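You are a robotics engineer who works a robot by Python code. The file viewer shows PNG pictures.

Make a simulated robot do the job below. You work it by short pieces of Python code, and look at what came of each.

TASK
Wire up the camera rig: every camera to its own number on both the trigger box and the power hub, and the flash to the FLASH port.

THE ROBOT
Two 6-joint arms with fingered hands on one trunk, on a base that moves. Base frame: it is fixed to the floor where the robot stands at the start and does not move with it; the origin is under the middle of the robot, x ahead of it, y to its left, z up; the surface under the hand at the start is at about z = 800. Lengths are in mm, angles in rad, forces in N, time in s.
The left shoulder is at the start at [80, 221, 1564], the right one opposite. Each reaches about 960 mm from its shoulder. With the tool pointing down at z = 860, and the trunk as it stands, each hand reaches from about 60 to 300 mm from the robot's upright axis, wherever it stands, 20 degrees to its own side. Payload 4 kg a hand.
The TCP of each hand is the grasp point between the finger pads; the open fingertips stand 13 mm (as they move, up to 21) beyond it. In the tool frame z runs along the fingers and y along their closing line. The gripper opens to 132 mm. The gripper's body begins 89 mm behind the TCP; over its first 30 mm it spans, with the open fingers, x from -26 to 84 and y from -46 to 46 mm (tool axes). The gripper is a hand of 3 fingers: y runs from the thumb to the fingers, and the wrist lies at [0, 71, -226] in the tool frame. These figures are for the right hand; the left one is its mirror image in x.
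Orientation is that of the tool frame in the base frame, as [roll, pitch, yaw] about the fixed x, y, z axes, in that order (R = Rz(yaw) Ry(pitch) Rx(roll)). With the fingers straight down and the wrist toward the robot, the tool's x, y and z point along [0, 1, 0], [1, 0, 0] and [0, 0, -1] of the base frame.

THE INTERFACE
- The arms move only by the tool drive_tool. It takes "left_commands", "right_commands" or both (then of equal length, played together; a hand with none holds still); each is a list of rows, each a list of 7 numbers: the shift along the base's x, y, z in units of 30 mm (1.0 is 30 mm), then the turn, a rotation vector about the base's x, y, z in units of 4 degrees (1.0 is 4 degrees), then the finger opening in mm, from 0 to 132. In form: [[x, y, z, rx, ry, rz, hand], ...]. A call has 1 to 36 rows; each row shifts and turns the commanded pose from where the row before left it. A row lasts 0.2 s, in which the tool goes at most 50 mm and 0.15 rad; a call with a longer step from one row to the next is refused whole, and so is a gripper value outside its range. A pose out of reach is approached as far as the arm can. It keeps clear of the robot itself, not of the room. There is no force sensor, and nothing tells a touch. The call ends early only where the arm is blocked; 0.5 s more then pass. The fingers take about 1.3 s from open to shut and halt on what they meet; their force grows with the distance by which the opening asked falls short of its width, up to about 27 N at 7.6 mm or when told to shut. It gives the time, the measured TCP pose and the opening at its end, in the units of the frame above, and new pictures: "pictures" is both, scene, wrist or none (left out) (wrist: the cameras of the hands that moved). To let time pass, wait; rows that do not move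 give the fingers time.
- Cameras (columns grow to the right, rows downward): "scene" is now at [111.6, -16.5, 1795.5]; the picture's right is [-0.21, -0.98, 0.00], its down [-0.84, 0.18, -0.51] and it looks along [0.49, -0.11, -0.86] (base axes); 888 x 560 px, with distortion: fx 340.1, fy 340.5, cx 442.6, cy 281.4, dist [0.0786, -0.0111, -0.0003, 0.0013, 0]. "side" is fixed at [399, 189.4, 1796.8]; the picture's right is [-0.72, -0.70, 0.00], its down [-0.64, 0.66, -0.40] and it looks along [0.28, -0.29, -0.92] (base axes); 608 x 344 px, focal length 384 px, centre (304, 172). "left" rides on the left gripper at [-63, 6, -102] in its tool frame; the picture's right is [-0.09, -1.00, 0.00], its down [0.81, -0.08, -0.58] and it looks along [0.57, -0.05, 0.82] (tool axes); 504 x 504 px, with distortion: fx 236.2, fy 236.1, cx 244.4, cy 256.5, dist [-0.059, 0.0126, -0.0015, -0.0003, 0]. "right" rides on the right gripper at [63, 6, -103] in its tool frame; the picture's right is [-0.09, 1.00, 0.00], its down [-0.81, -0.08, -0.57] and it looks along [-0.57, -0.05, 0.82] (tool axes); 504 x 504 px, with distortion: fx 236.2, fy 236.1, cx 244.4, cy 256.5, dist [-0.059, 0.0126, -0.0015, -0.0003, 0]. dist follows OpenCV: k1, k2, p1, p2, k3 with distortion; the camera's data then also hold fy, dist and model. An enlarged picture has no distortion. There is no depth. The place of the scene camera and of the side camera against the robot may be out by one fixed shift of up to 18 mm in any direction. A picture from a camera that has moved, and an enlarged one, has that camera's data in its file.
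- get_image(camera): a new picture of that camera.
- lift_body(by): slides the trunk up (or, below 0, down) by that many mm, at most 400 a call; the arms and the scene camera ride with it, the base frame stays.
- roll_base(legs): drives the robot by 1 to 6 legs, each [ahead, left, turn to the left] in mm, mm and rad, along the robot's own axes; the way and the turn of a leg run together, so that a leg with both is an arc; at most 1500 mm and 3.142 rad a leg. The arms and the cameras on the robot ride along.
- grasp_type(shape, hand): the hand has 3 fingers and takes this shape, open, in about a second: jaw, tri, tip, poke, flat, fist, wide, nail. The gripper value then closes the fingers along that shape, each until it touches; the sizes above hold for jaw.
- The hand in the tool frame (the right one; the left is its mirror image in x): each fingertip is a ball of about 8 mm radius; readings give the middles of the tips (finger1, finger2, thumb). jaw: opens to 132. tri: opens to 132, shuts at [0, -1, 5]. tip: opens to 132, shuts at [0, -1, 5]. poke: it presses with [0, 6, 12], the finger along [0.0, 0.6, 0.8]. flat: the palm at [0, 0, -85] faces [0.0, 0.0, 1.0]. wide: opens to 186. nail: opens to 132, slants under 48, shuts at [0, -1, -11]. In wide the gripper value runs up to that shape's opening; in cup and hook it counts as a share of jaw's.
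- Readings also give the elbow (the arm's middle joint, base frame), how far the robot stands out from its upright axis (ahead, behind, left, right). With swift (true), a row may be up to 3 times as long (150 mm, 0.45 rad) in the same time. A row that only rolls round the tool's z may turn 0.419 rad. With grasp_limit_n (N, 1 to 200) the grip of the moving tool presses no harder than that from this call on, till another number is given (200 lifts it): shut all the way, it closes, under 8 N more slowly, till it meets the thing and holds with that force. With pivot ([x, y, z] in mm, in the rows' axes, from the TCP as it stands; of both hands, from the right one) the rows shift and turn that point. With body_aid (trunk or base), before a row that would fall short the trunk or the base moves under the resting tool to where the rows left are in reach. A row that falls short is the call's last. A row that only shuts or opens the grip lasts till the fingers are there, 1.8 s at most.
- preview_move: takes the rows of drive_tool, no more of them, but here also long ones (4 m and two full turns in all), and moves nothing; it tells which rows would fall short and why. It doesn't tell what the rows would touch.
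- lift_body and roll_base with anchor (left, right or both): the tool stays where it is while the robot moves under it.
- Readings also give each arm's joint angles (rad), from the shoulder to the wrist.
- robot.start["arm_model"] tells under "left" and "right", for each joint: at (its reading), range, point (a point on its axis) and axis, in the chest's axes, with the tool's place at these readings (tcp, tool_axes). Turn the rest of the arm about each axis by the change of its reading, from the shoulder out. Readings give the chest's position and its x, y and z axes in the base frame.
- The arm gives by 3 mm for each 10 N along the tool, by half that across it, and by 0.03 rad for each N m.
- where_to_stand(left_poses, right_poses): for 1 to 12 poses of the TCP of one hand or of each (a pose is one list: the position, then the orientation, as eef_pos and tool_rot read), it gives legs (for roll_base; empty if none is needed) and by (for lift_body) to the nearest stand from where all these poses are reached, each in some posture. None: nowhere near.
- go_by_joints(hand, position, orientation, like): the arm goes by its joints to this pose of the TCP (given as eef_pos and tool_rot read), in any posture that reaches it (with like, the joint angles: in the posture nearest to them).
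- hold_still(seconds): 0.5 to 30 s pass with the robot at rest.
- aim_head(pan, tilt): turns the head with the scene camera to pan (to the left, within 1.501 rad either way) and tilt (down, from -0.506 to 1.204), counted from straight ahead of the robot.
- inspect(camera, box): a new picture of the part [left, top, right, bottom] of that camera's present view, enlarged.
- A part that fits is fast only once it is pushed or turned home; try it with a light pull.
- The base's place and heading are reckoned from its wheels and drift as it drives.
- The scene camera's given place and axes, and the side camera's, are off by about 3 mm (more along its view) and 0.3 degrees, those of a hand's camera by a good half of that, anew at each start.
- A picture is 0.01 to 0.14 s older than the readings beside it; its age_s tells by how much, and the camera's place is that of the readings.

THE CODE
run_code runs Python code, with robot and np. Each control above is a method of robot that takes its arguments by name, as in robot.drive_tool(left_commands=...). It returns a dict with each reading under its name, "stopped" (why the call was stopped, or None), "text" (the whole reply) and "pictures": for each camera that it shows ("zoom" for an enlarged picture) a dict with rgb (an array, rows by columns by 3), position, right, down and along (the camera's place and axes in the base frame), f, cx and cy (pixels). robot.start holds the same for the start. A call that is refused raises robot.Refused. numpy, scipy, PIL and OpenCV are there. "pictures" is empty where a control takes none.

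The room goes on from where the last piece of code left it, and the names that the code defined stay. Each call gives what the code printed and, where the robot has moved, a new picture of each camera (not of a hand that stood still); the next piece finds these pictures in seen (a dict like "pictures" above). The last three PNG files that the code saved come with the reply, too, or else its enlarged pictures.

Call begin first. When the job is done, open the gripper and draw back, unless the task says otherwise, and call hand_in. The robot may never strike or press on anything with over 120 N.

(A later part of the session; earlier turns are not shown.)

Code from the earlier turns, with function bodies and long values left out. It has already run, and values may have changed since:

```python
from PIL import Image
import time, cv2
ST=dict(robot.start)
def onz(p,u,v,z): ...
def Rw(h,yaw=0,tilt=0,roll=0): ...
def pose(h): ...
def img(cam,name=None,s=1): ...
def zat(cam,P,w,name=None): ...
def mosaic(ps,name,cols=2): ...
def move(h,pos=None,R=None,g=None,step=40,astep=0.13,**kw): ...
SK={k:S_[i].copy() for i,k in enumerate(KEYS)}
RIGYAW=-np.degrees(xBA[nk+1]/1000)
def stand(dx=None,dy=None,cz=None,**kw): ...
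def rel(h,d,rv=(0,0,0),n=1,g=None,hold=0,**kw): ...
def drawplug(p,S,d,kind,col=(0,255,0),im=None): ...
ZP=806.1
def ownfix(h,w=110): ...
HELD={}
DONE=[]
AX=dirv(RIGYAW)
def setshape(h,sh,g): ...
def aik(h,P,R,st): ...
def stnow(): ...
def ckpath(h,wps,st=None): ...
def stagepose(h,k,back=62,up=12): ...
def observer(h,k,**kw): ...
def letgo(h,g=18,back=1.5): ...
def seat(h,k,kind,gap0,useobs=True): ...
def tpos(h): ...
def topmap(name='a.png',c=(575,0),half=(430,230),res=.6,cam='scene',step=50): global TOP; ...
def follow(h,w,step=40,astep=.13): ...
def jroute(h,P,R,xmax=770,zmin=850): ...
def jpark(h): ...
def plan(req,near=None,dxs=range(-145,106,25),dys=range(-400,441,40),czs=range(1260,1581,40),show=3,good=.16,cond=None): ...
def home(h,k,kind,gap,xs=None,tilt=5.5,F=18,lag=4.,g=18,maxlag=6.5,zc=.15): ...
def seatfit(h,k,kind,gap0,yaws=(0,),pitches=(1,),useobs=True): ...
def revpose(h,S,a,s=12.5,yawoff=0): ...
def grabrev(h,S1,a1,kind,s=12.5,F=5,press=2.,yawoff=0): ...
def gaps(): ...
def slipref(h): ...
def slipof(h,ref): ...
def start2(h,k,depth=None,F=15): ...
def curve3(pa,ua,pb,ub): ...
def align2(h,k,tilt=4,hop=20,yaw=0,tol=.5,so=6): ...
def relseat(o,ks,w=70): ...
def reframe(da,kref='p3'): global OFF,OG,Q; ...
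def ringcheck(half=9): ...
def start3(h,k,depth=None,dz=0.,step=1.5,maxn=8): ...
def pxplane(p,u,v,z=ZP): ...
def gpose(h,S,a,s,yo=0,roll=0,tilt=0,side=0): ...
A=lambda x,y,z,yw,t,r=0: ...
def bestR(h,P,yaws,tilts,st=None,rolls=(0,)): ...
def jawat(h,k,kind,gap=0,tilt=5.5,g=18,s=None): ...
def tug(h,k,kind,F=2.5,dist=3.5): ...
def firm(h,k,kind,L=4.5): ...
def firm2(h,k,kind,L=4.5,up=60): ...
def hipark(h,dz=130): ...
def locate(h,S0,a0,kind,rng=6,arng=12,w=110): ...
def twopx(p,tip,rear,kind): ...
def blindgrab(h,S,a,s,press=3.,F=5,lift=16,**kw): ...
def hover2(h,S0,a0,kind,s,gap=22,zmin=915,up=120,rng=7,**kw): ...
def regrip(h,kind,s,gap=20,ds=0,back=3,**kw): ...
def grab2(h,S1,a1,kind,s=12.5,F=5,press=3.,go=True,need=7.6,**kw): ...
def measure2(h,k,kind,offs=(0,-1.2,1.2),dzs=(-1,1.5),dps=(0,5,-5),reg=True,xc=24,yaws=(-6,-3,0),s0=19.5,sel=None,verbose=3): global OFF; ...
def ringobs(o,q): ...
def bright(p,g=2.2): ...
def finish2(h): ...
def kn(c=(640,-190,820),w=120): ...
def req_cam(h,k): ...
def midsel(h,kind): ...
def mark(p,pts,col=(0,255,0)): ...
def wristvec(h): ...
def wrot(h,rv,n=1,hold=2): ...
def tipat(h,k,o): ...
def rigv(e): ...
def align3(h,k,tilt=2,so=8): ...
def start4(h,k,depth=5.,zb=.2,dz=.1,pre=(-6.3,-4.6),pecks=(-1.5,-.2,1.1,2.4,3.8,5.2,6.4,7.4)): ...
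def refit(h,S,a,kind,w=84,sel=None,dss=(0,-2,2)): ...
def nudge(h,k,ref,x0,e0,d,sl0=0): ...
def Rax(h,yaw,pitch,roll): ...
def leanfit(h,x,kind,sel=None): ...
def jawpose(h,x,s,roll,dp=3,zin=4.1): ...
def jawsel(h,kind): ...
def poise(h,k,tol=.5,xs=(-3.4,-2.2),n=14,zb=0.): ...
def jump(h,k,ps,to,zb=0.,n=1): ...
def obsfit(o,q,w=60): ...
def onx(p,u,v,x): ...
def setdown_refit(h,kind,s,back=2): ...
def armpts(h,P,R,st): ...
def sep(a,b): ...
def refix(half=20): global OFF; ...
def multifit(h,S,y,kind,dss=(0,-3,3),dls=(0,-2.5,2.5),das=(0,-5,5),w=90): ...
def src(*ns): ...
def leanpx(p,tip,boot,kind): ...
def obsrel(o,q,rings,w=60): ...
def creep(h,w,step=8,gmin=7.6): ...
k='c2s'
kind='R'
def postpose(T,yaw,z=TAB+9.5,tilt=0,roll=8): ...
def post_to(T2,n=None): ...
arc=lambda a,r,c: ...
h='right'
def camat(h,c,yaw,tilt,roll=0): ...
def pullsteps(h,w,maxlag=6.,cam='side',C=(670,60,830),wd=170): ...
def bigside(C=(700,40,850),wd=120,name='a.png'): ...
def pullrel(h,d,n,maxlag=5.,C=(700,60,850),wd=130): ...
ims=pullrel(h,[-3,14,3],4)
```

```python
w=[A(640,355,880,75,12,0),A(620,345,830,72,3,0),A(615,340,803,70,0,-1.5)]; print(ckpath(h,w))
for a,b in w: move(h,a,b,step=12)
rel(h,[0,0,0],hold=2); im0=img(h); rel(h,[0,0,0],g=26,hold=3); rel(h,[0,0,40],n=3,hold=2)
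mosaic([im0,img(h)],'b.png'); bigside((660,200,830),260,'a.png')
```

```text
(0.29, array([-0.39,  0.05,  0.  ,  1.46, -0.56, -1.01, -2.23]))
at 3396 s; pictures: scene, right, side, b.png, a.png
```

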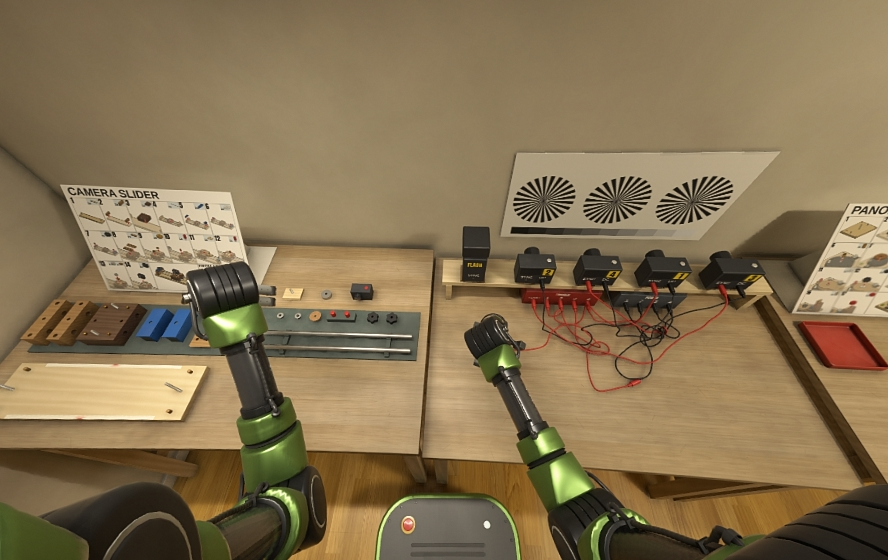

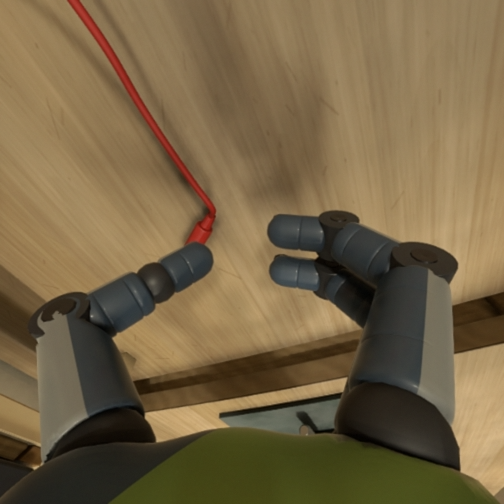

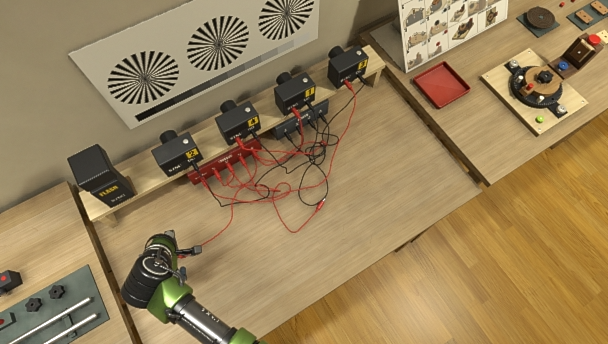

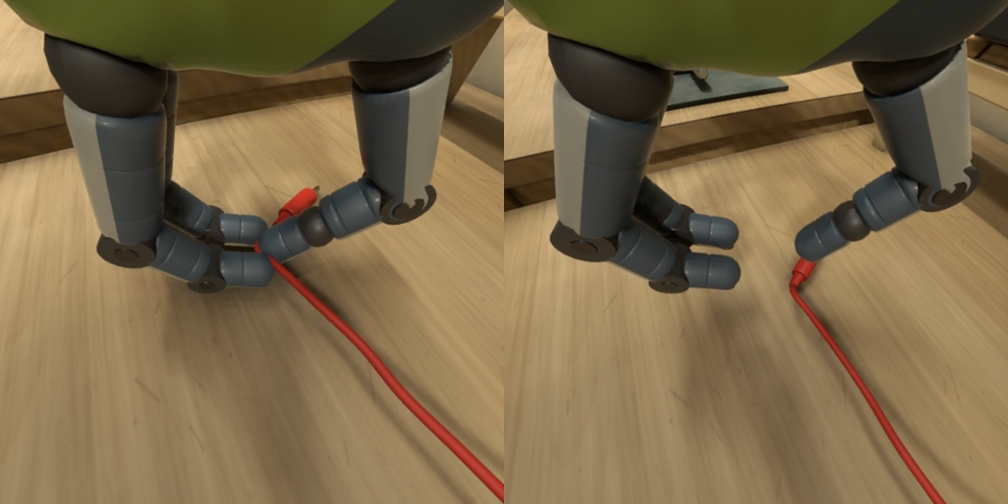

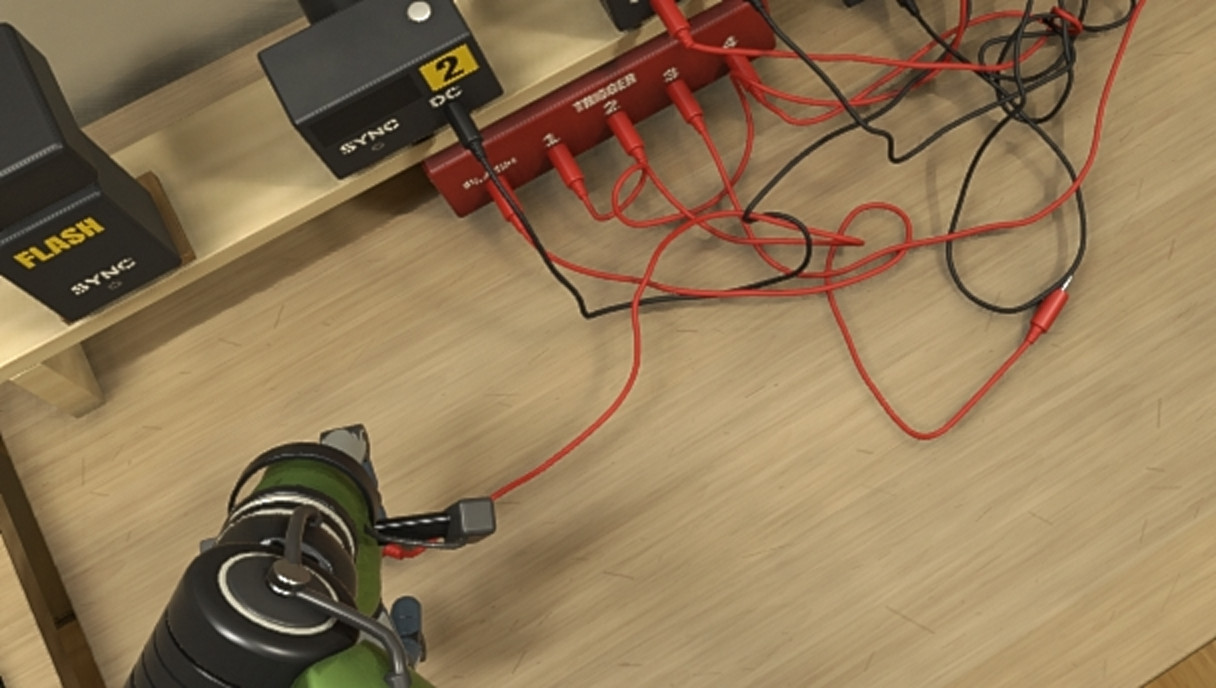

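```python
p=img(h); b_=onz(p,290,287,ZP); m_=onz(p,303,262,ZP); u=(m_-b_)/np.linalg.norm(m_-b_); a0=np.degrees(np.arctan2(u[1],u[0])); S0=b_+35*u; print(S0,a0)
P,R=gpose(h,S0,a0,14,tilt=1.5); move(h,P+[0,0,40],R,g=21,step=20); rel(h,[0,0,0],hold=2)
S1,a1,sc,p,im=locate(h,S0,a0,kind,rng=8,arng=18); S1,a1,sc,im=multifit(h,S1,a1,kind); mosaic([im,img(h)],'a.png')
```

```text
[663.05 354.59 806.1 ] 36.04564262832792
fit [666.56 349.06 806.1   32.61  -0.  ] 1.21
at 3400 s; pictures: scene, right, side, a.png
```

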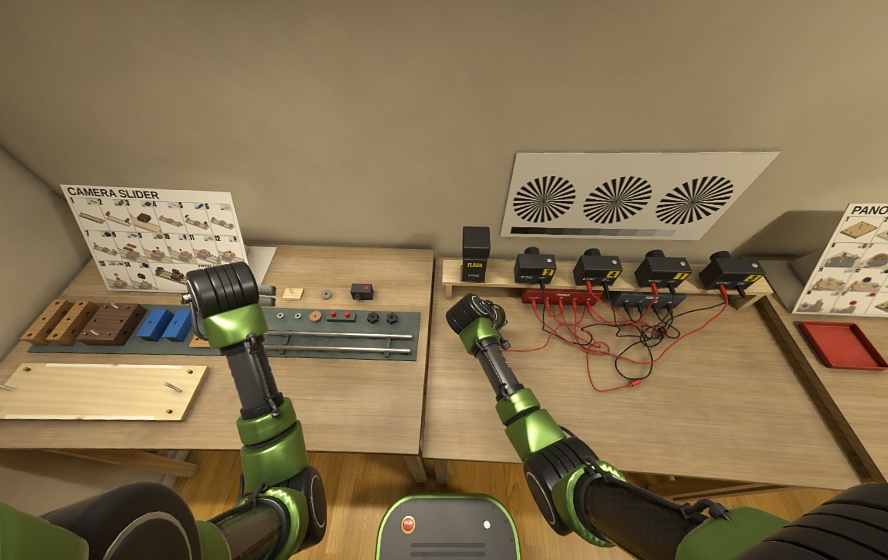

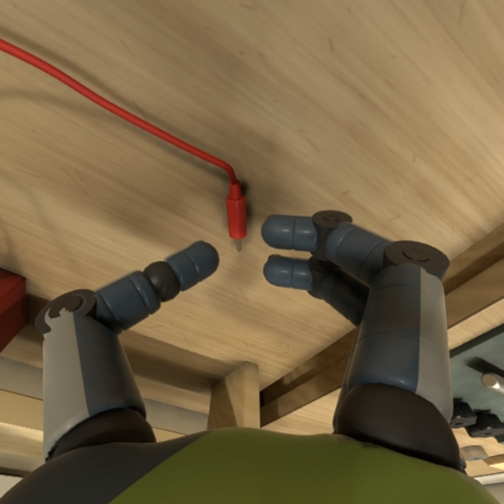

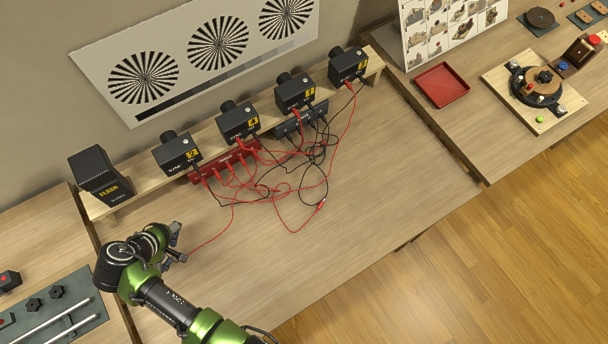

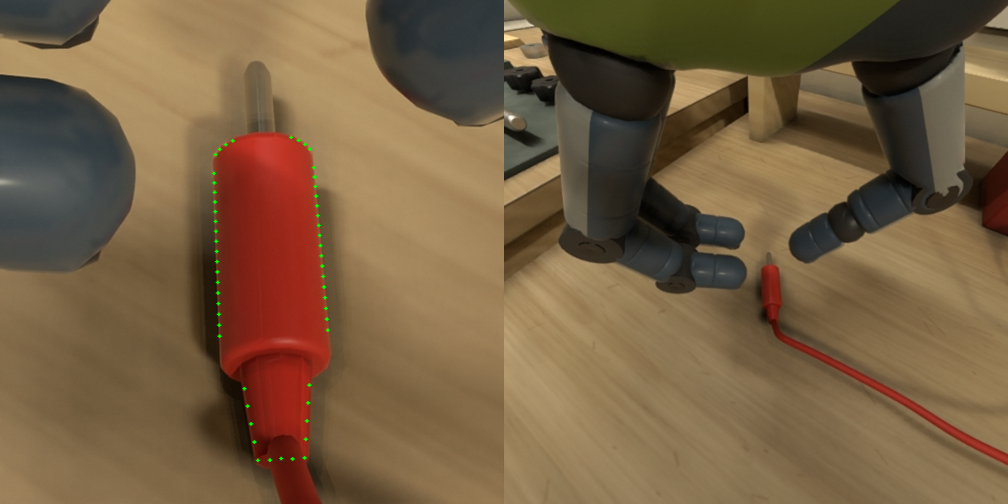

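```python
ims=grab2(h,S1,a1,kind,s=14,tilt=1.5,roll=0,press=3.6,F=6); mosaic(ims,'b.png',3)
if ST[h+'_finger_gap']>7.6:
    P,R=stagepose(h,k,up=5,back=32); R=Rw(h,RIGYAW+10,3,-3)
    w=[A(660,310,860,28,3,0),A(685,270,915,18,3,-2),(P,R)]; print(ckpath(h,w))
    if creep(h,w,gmin=6.6,step=10):
        observer(h,k,dz=80,cx=683)
        r=measure2(h,k,kind,s0=14,xc=21,sel=midsel(h,kind)); print(HELD[h]); mosaic(r,'a.png')
```

```text
grab [665.36 349.45 806.1 ] 32.9 1.0 0.92 [  0.21  -0.65 -14.58]
grab [666.44 350.16 806.1 ] 32.9 0.98 0.92 [-0.54  0.16 -6.74]
down [653.51 341.18 796.5 ]
shut [653.65 342.66 796.8 ] 10.1
gap 10.0
(0.36, array([-0.17,  0.44,  0.  ,  1.27, -0.75, -1.64, -1.62]))
[659. 310. 858.] 10.0
[686. 272. 916.] 10.1
[730. 227. 926.] 10.1
obs path 0.19
reg [ 3.07 -0.17  0.4 ] ['c2s'] [3.97 0.53 0.39] ['c2s']
in hand [-15.5   -2.2   -7.42] tip [-29.2   -1.87  -7.37] [10.96  3.05] q 0.88 [0.93 0.71] 0
in hand [-15.42  -2.21  -7.49] tip [-29.12  -1.87  -7.41] [11.03  2.94] q 0.88 [0.93 0.7 ] 0
in hand [-16.26  -2.31  -6.36] tip [-29.96  -1.92  -6.5 ] [11.25  3.83] q 0.83 [0.92 0.64] 0
{'kind': 'R', 'S': array([-15.5 ,  -2.2 ,  -7.42]), 'd': array([-1.  ,  0.02,  0.  ])}
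at 3418 s; pictures: scene, right, left, side, b.png, a.png
```

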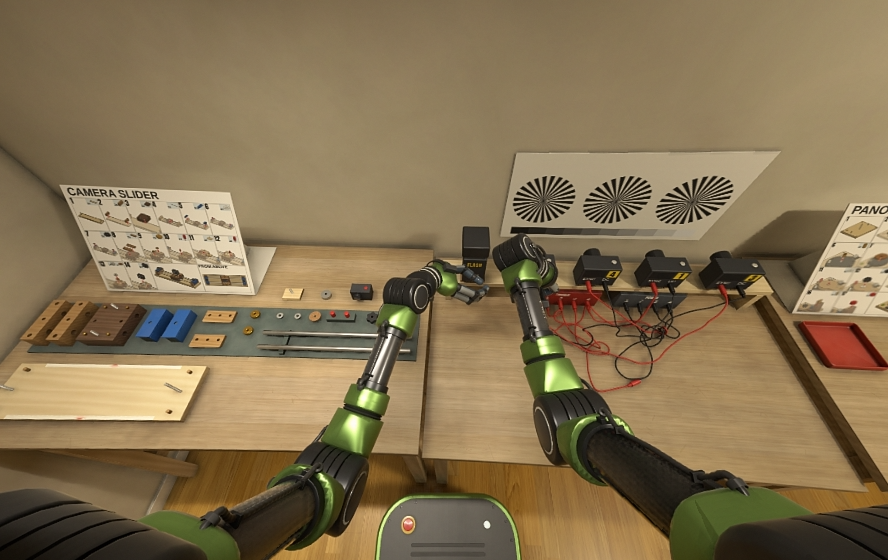

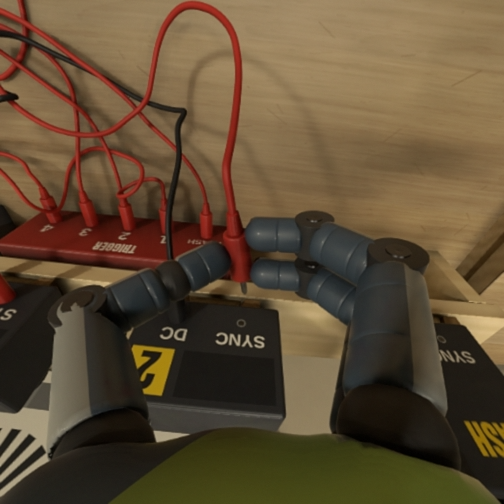

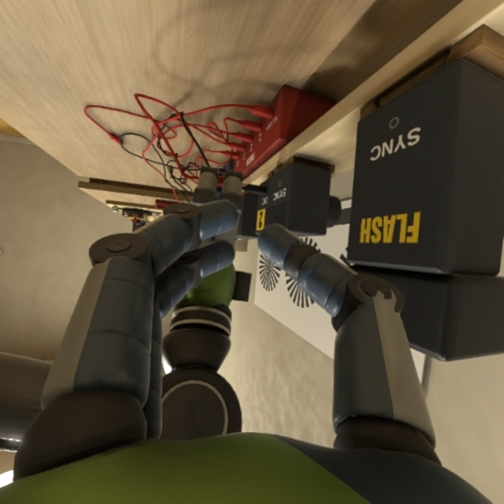

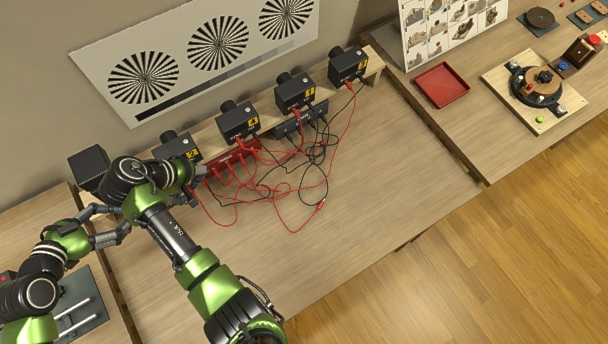

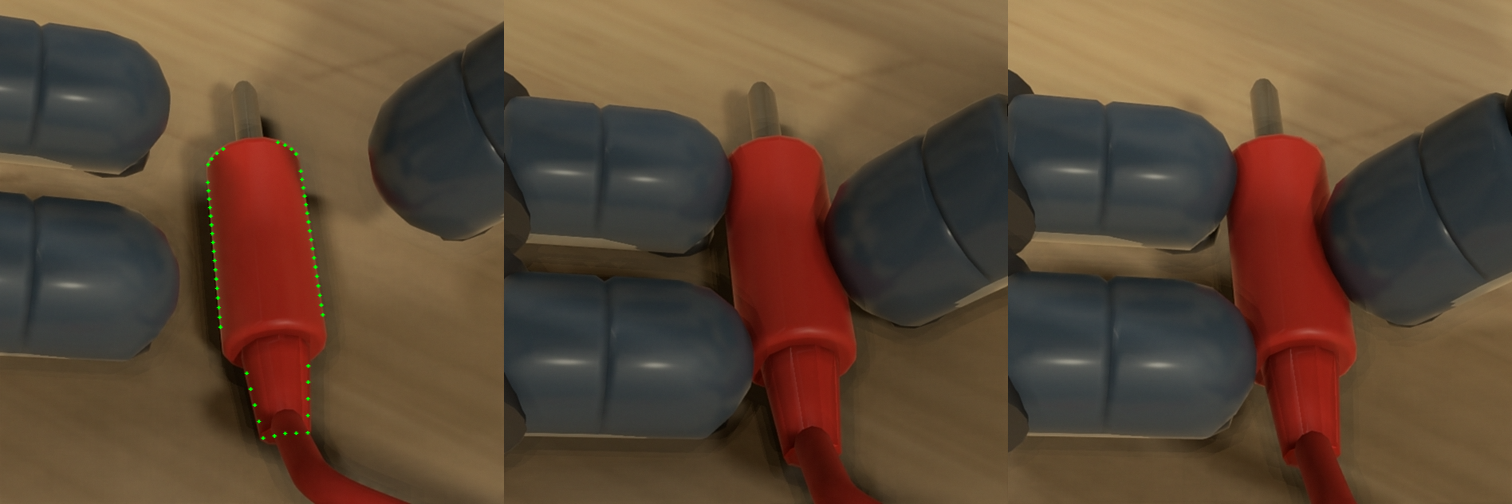

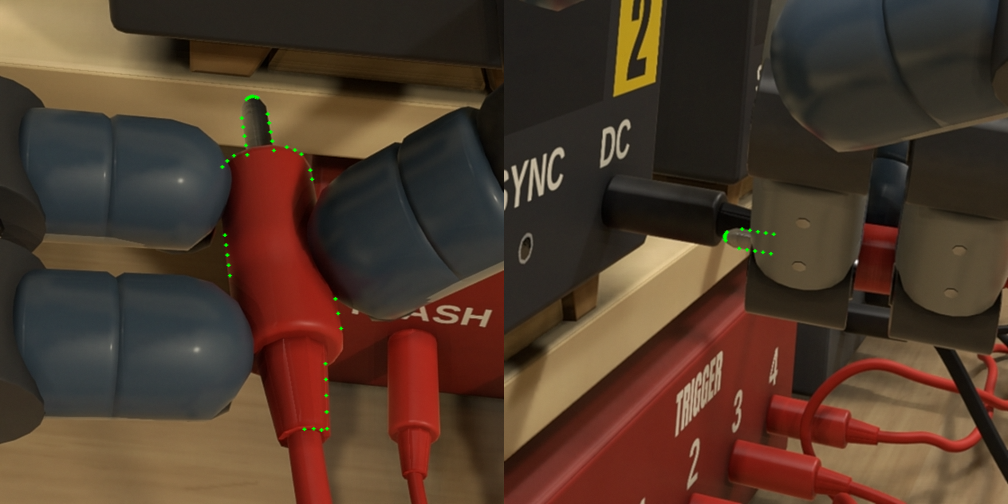

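```python
align3(h,k,2); print(ST[h+'_finger_gap']); ps=poise(h,k)
p=zat(h,pose(h)[0]+pose(h)[1]@HELD[h]['S']-4*AX,100); H=HELD[h]; S=p['tp']+p['tR']@H['S']; d=p['tR']@H['d']; q=dict(p); q['rgb']=bright(p)
mosaic([drawplug(q,S,d,'R'),q],'a.png',2); print(ST[h+'_finger_gap'])
```

```text
align [-40.23  -0.49   8.59] [10.96  3.05] hand [-2.3  2.  -3.2]
9.8
poise [-6.1 0.0 -0.7] [-7.1 0.1 0.5] [-6.2 0.5 -0.7] [-2.0 -0.2 -0.7] [-2.7 0.2 -0.3] reg [[3.3, -0.2, 0.6], [3.1, -0.2, 0.4], [3.3, -1.0, 0.8]]
9.8
at 3423 s; pictures: scene, right, side, a.png
```

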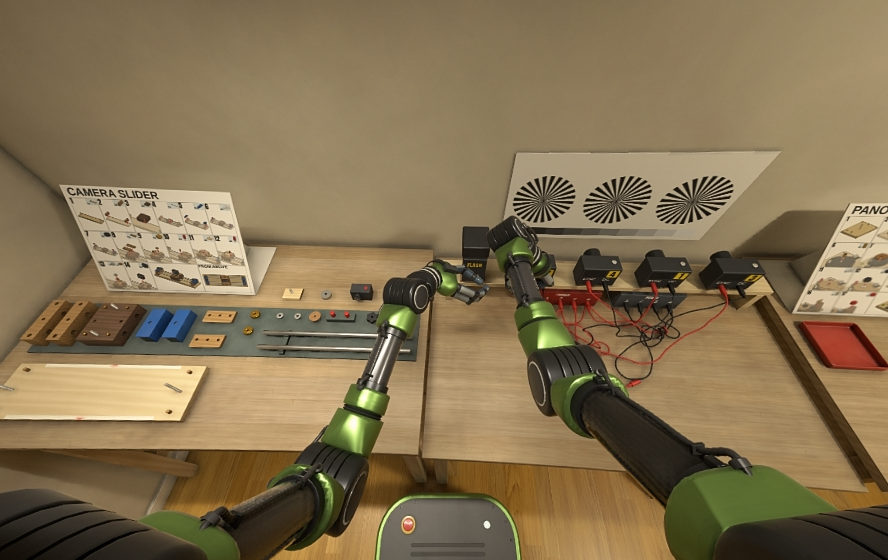

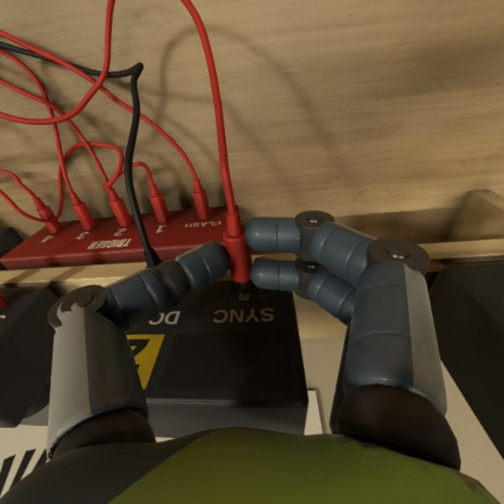

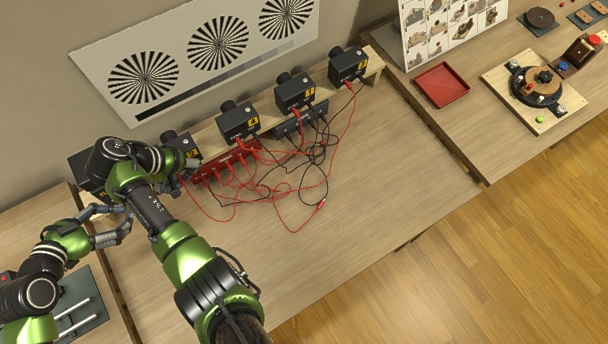

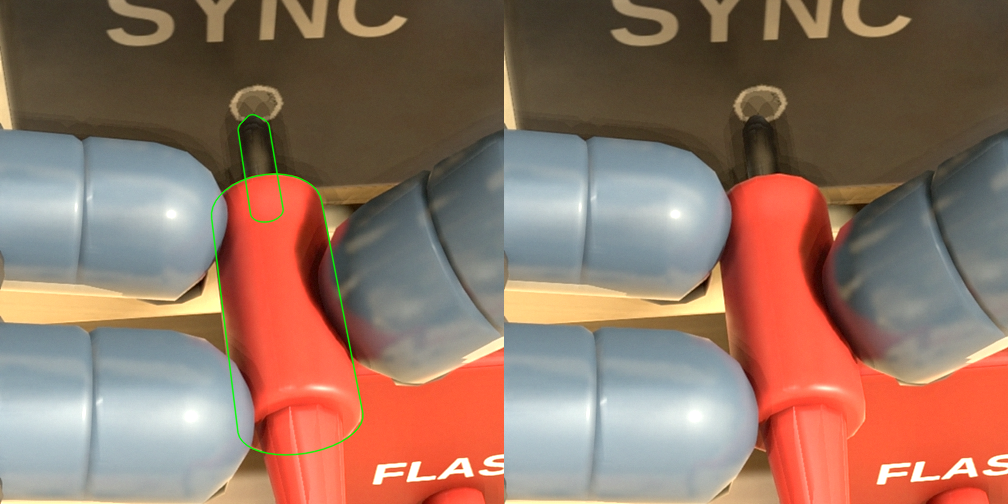

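```python
dep,sl,ims=jump(h,k,ps,5.8,zb=0.1)
mosaic([bright(i) if isinstance(i,dict) else i for i in ims],'a.png',2)
```

```text
jump to [ 4.72 -0.4   0.57] slip 0.3 (q 0.98) depth 4.4 gap 9.8
at 3424 s; pictures: scene, right, side, a.png
```

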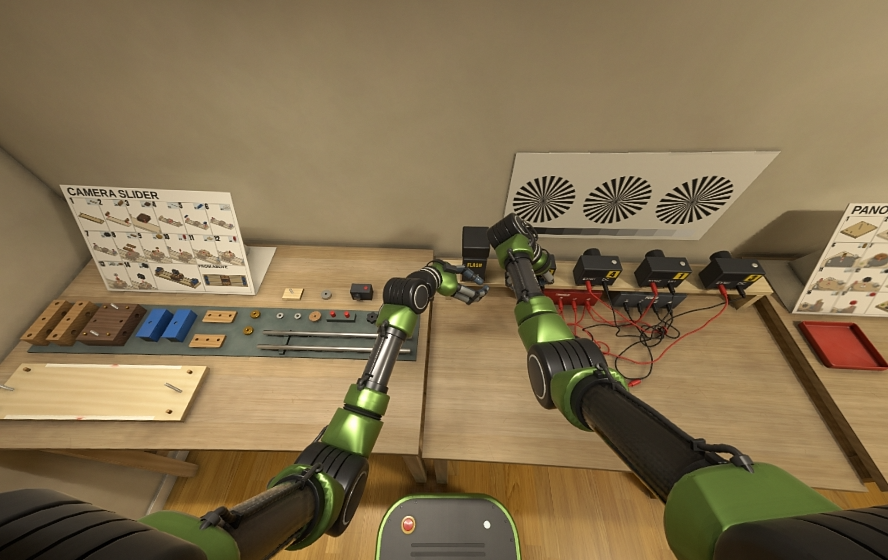

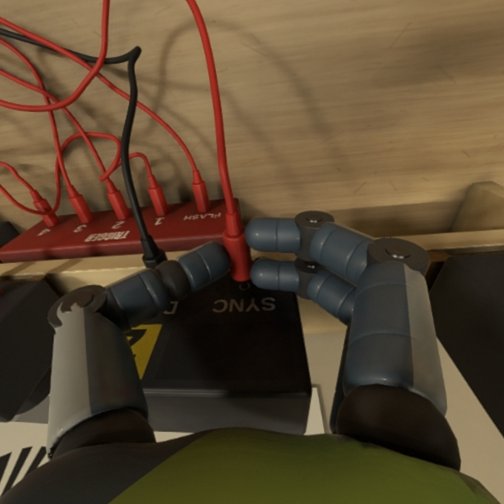

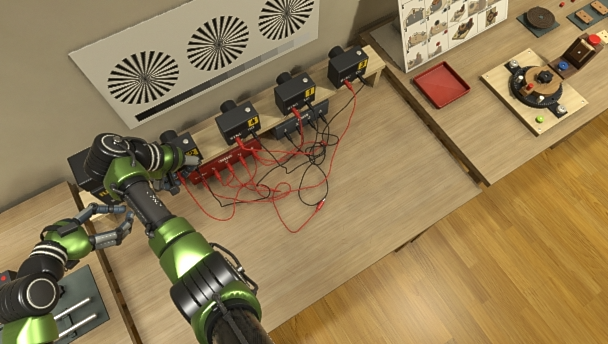

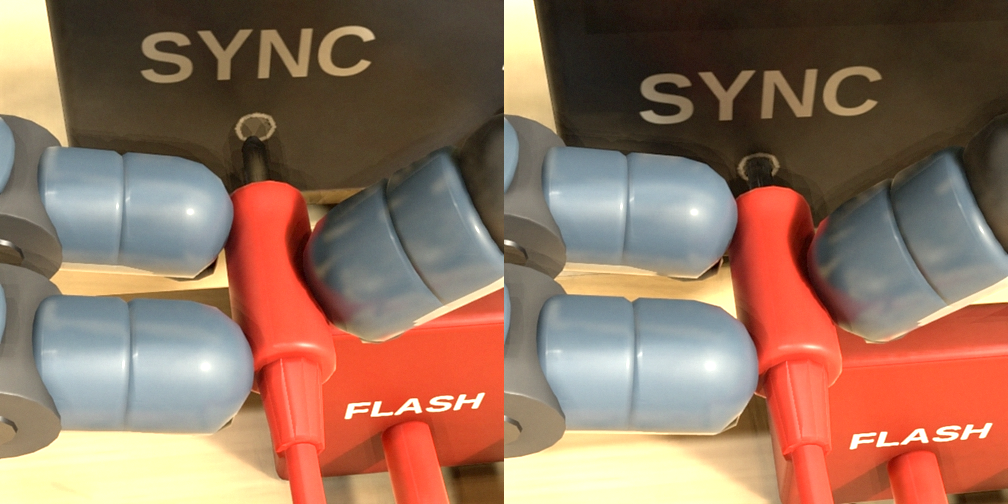

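```python
OFF=np.r_[ps['o'][:2],0.]; print(OFF)
letgo(h,back=.3); gap,xs,im2=seatfit(h,k,kind,13.7-dep,pitches=(1,6)); mosaic(im2,'a.png',2)
```

```text
[ 3.24 -0.45  0.  ]
seat c2s gap 10.9 lat 0.7 z -1.1 angles [-2.47  4.45] tip [2.8  0.24 0.01] q 0.97 sc 1.96 [] []
at 3428 s; pictures: scene, right, side, a.png
```

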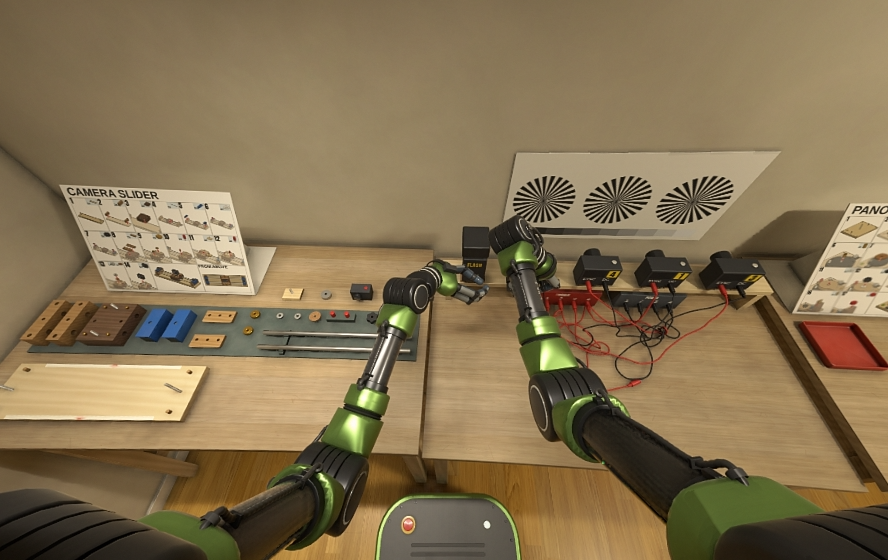

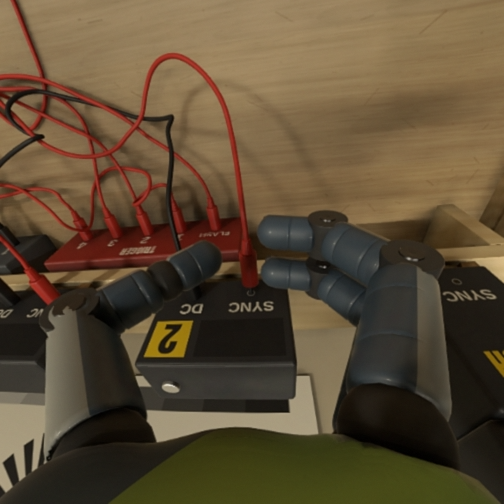

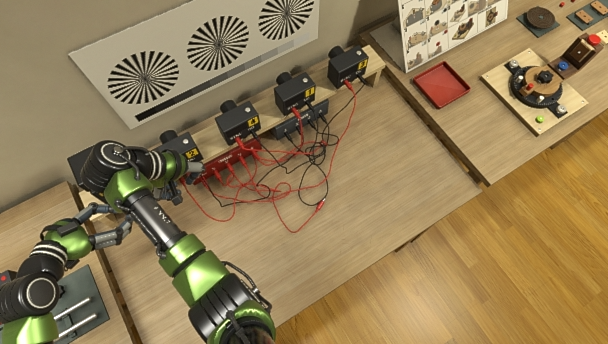

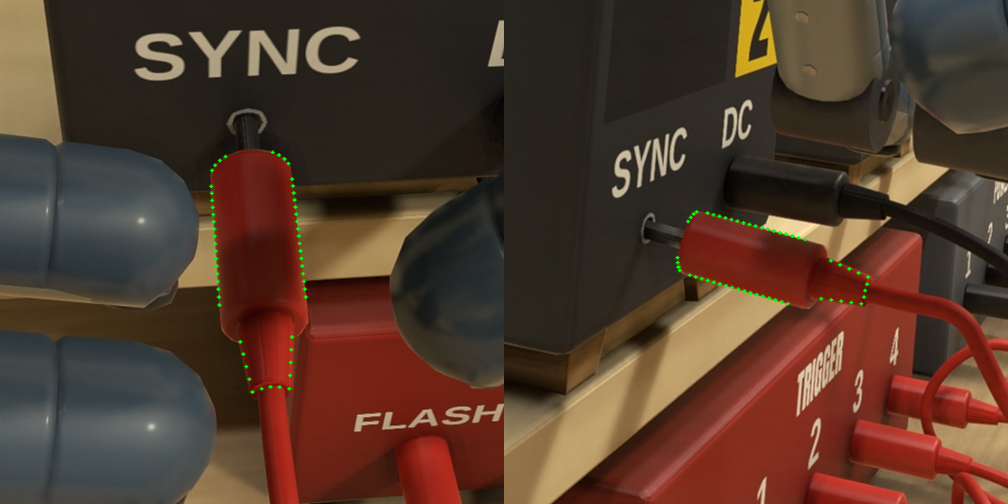

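```python
ims=home(h,k,kind,gap-.3,xs)
gap,xs,im2=seat(h,k,kind,0); im=obsfit('left',k); im3=obsfit('left','c2d')
mosaic([bright(i) if isinstance(i,dict) else i for i in ims]+list(im2)+[im,im3],'a.png',3)
```

```text
regrip error [-0.71  0.52  0.06] [0.37 0.25 0.36] droop [ 0.01  1.   -2.68]
push 6.0:[5.0, 0.6, 0.8] 11.5:[9.6, -0.4, 0.7] 14.8:[10.2, -0.5, 1.5] gap was 9.9 3.8
seat c2s gap 0.5 lat -0.2 z -0.6 angles [-0.57  0.22] q 0.97 [] []
c2s obs [-0.66  0.02 -0.61] [-0.82  0.14] 1.0
c2d obs [-1.33  0.01 -0.45] [-0.83  0.4 ] 0.82
at 3457 s; pictures: scene, right, side, a.png
```

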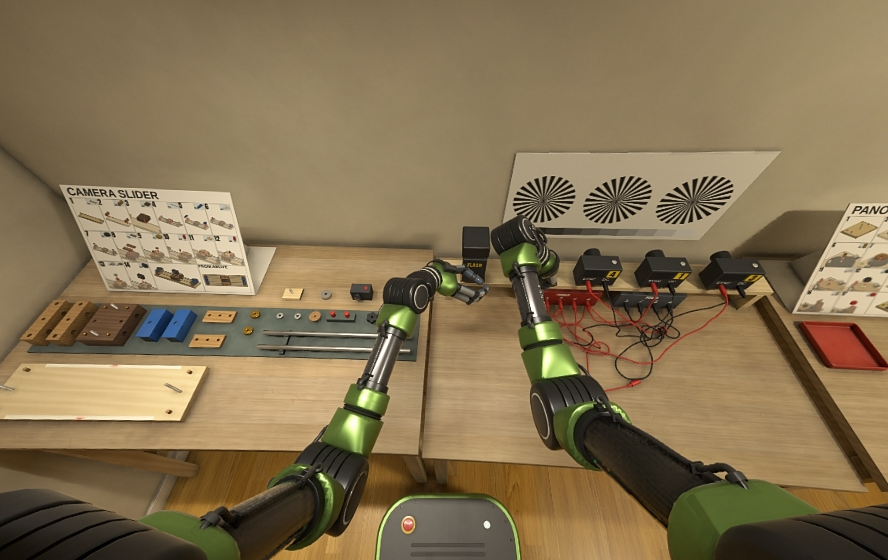

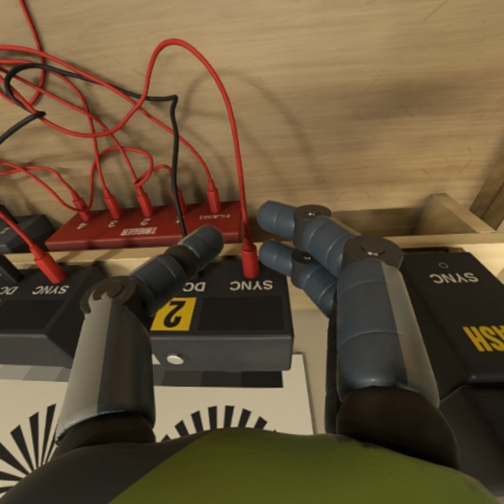

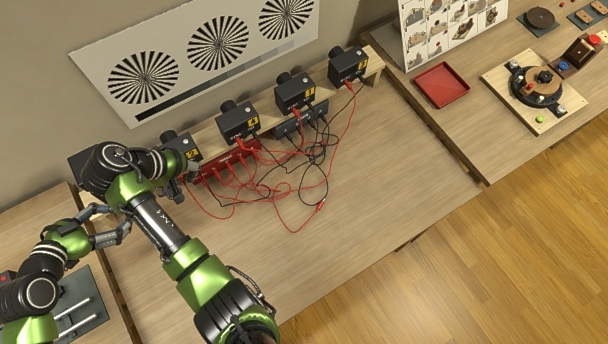

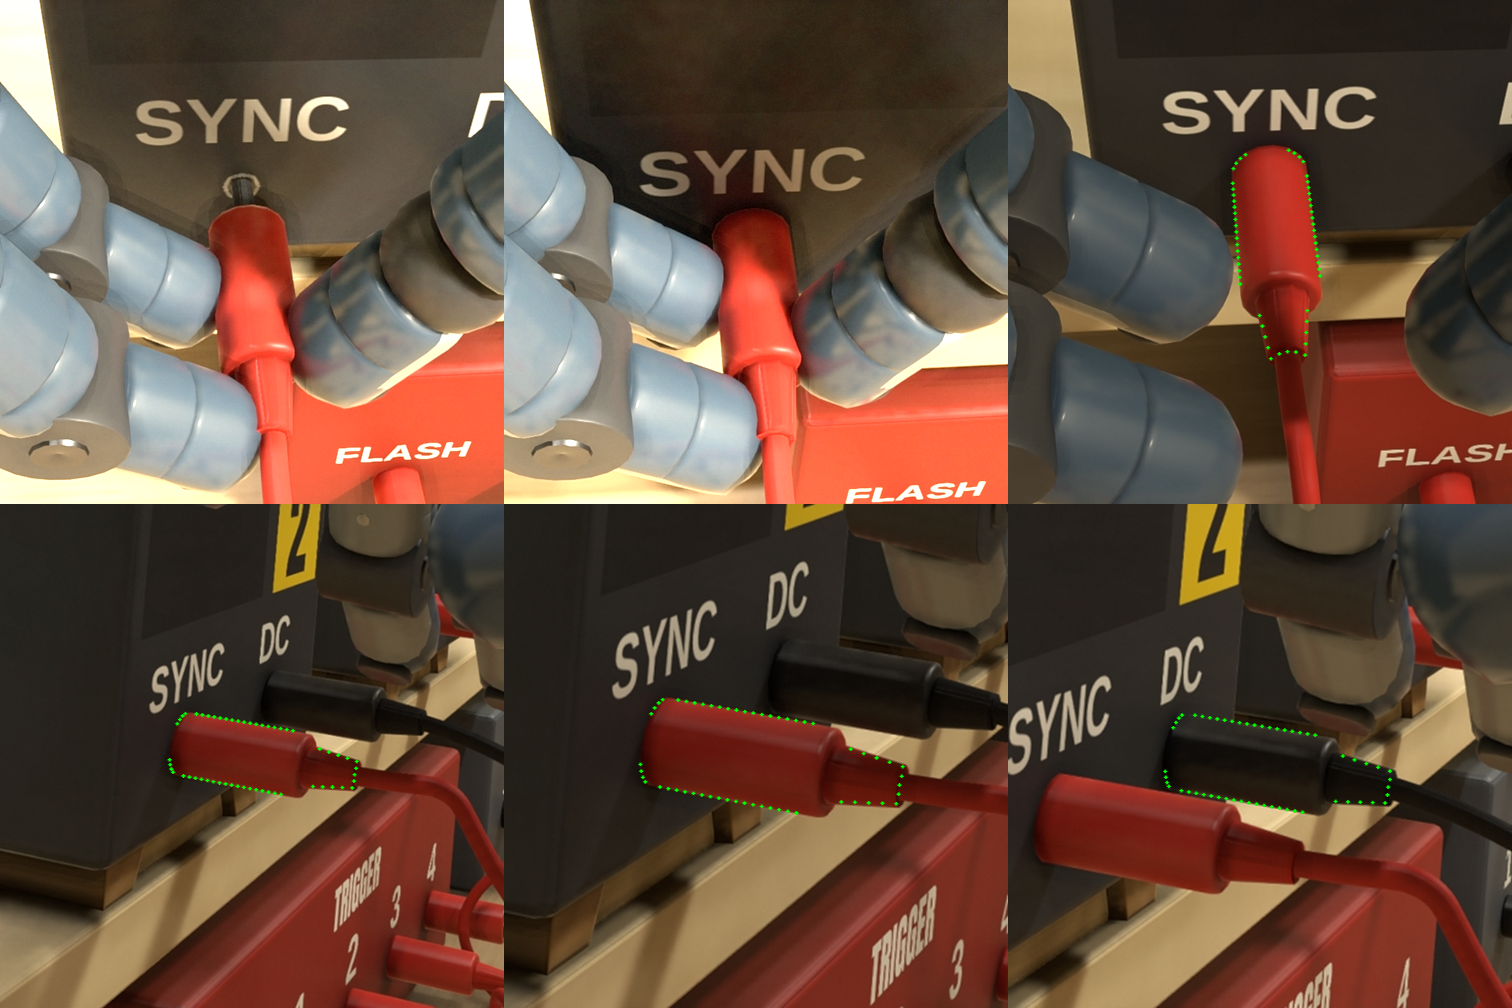

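```python
DONE.append(k); finish2(h); stand(105,60,1520); refix(); refix(half=9)
topmap('a.png',c=(620,50),half=(250,180),res=.36,step=25); bigside((630,60,820),190,'b.png')
```

```text
base [104.13  61.74   0.02] chest [ 108.3    58.66 1516.8 ]
{'Fs': [2.6, 1.2]} slope None
OFF [ 2.21 -3.04  0.  ]
{'Fs': [0.5, -0.3]} slope None
OFF [ 2.44 -3.58  0.  ]
at 3469 s; pictures: scene, right, left, side, a.png, b.png
```

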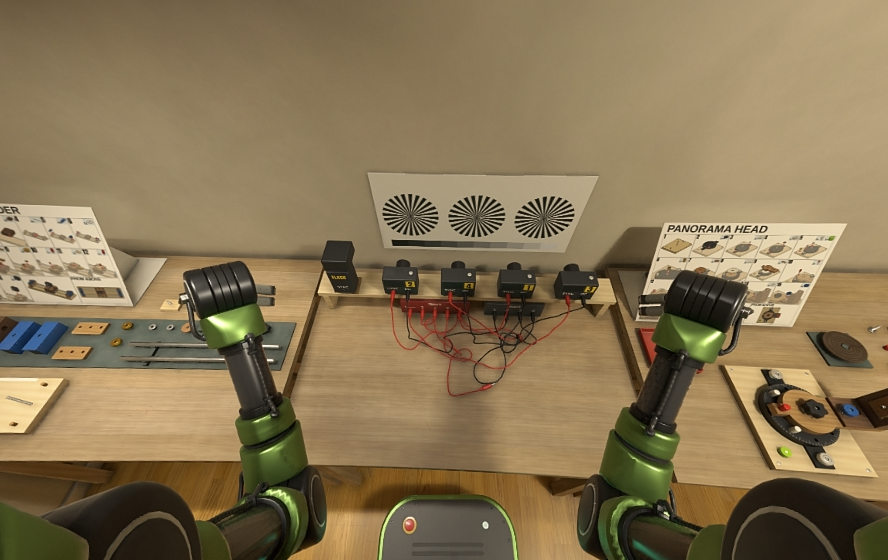

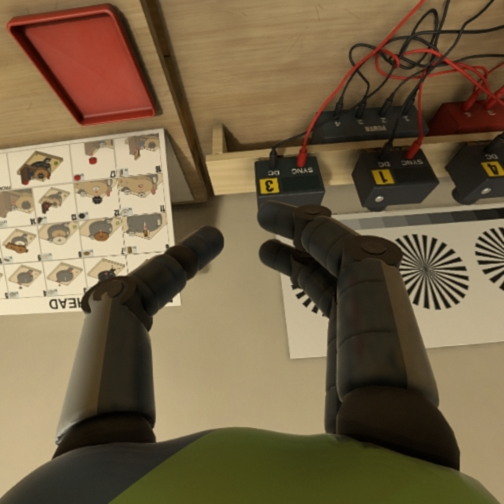

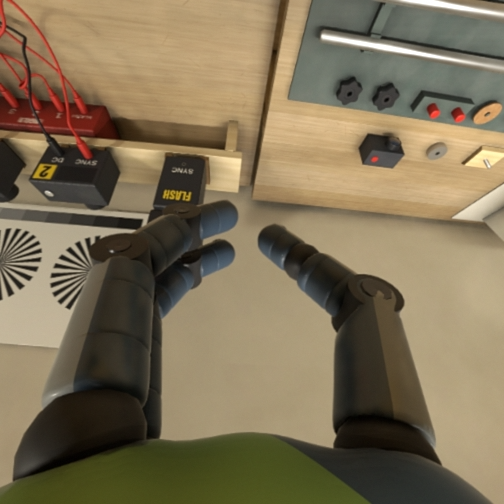

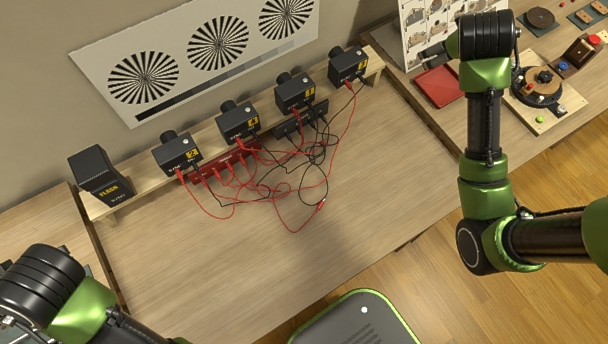

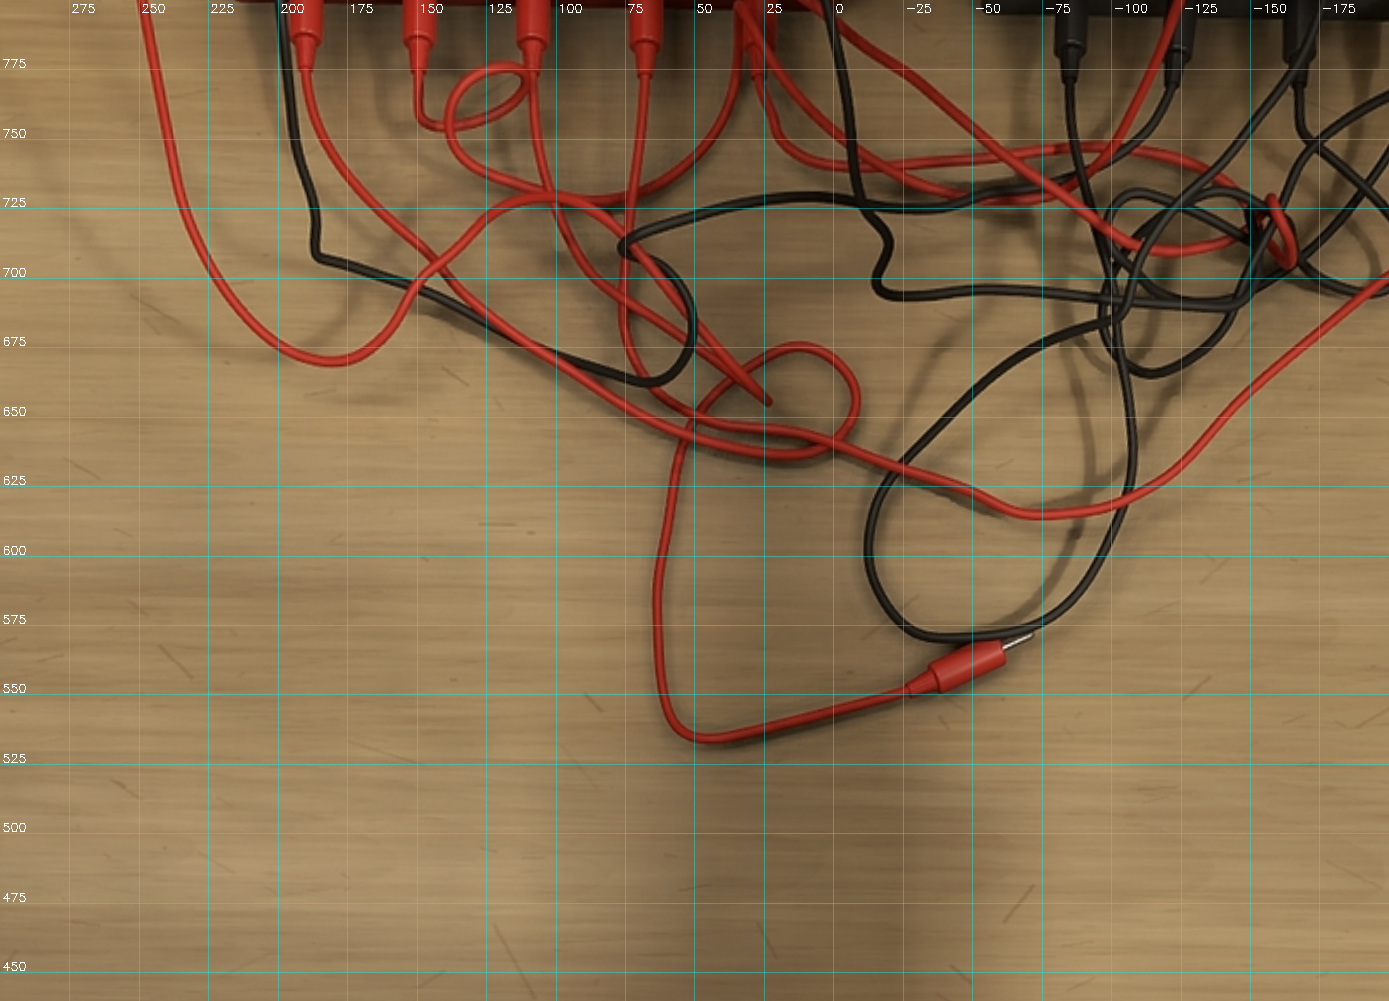

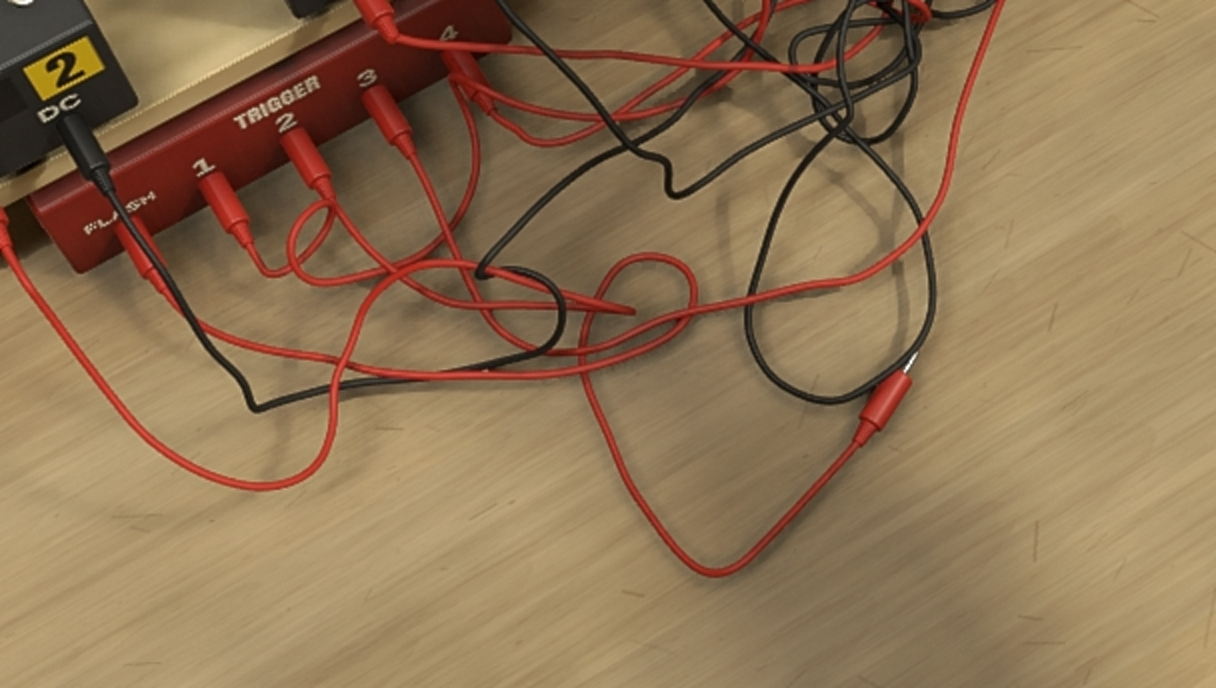

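```python
k='Fs'; kind='R'; Cq=np.array([586,63.,803])-OFF
for h_ in ('left','right'):
    print(h_,[round(float(aik(h_,*a,stnow())[0]),2) for a in [(np.r_[Cq[:2],798],Rw(h_,0,0,0)),(np.r_[Cq[:2],840],Rw(h_,0,0,0)),(np.array([540,160,815.]),Rw(h_,-25,5,0)),(np.array([540,260,815.]),Rw(h_,-50,5,0)),(np.array([570,350,815.]),Rw(h_,-65,5,0)),(np.array([570,350,800.]),Rw(h_,-65,0,0))]])
plan(req_cam('left',k)+[('left',SK[k]+[-24,0,4],Rw('left',RIGYAW,6))])
```

```text
left [0.18, 0.23, 0.22, 0.06, 0.12, 0.15]
right [0.15, 0.23, -0.02, -0.51, -0.87, -0.87]
plan [(0.18, [105, 80, 1500]), (0.3, [105, 80, 1460]), (0.27, [105, 40, 1460])]
at 3469 s; pictures: none, as the robot has not moved
```

```python
h='left'; R=Rw(h,2,0,1.5); P=np.r_[Cq[:2],798.]
w=jroute(h,P+[-15,10,110],R,zmin=930)+[(P+[0,0,34],R)]; print(ckpath(h,w+[(P,R)])); setshape(h,'nail',20); follow(h,w); rel(h,[0,0,0],hold=2)
pz=zat(h,Cq,130); mosaic([mark(pz,[Cq+[d,0,0] for d in (-12,0,12)]),img(h)],'a.png')
```

```text
(-0.0, array([-0.63,  0.46,  0.  ,  0.69, -0.55, -1.64, -0.81]))
at 3478 s; pictures: scene, left, side, a.png
```

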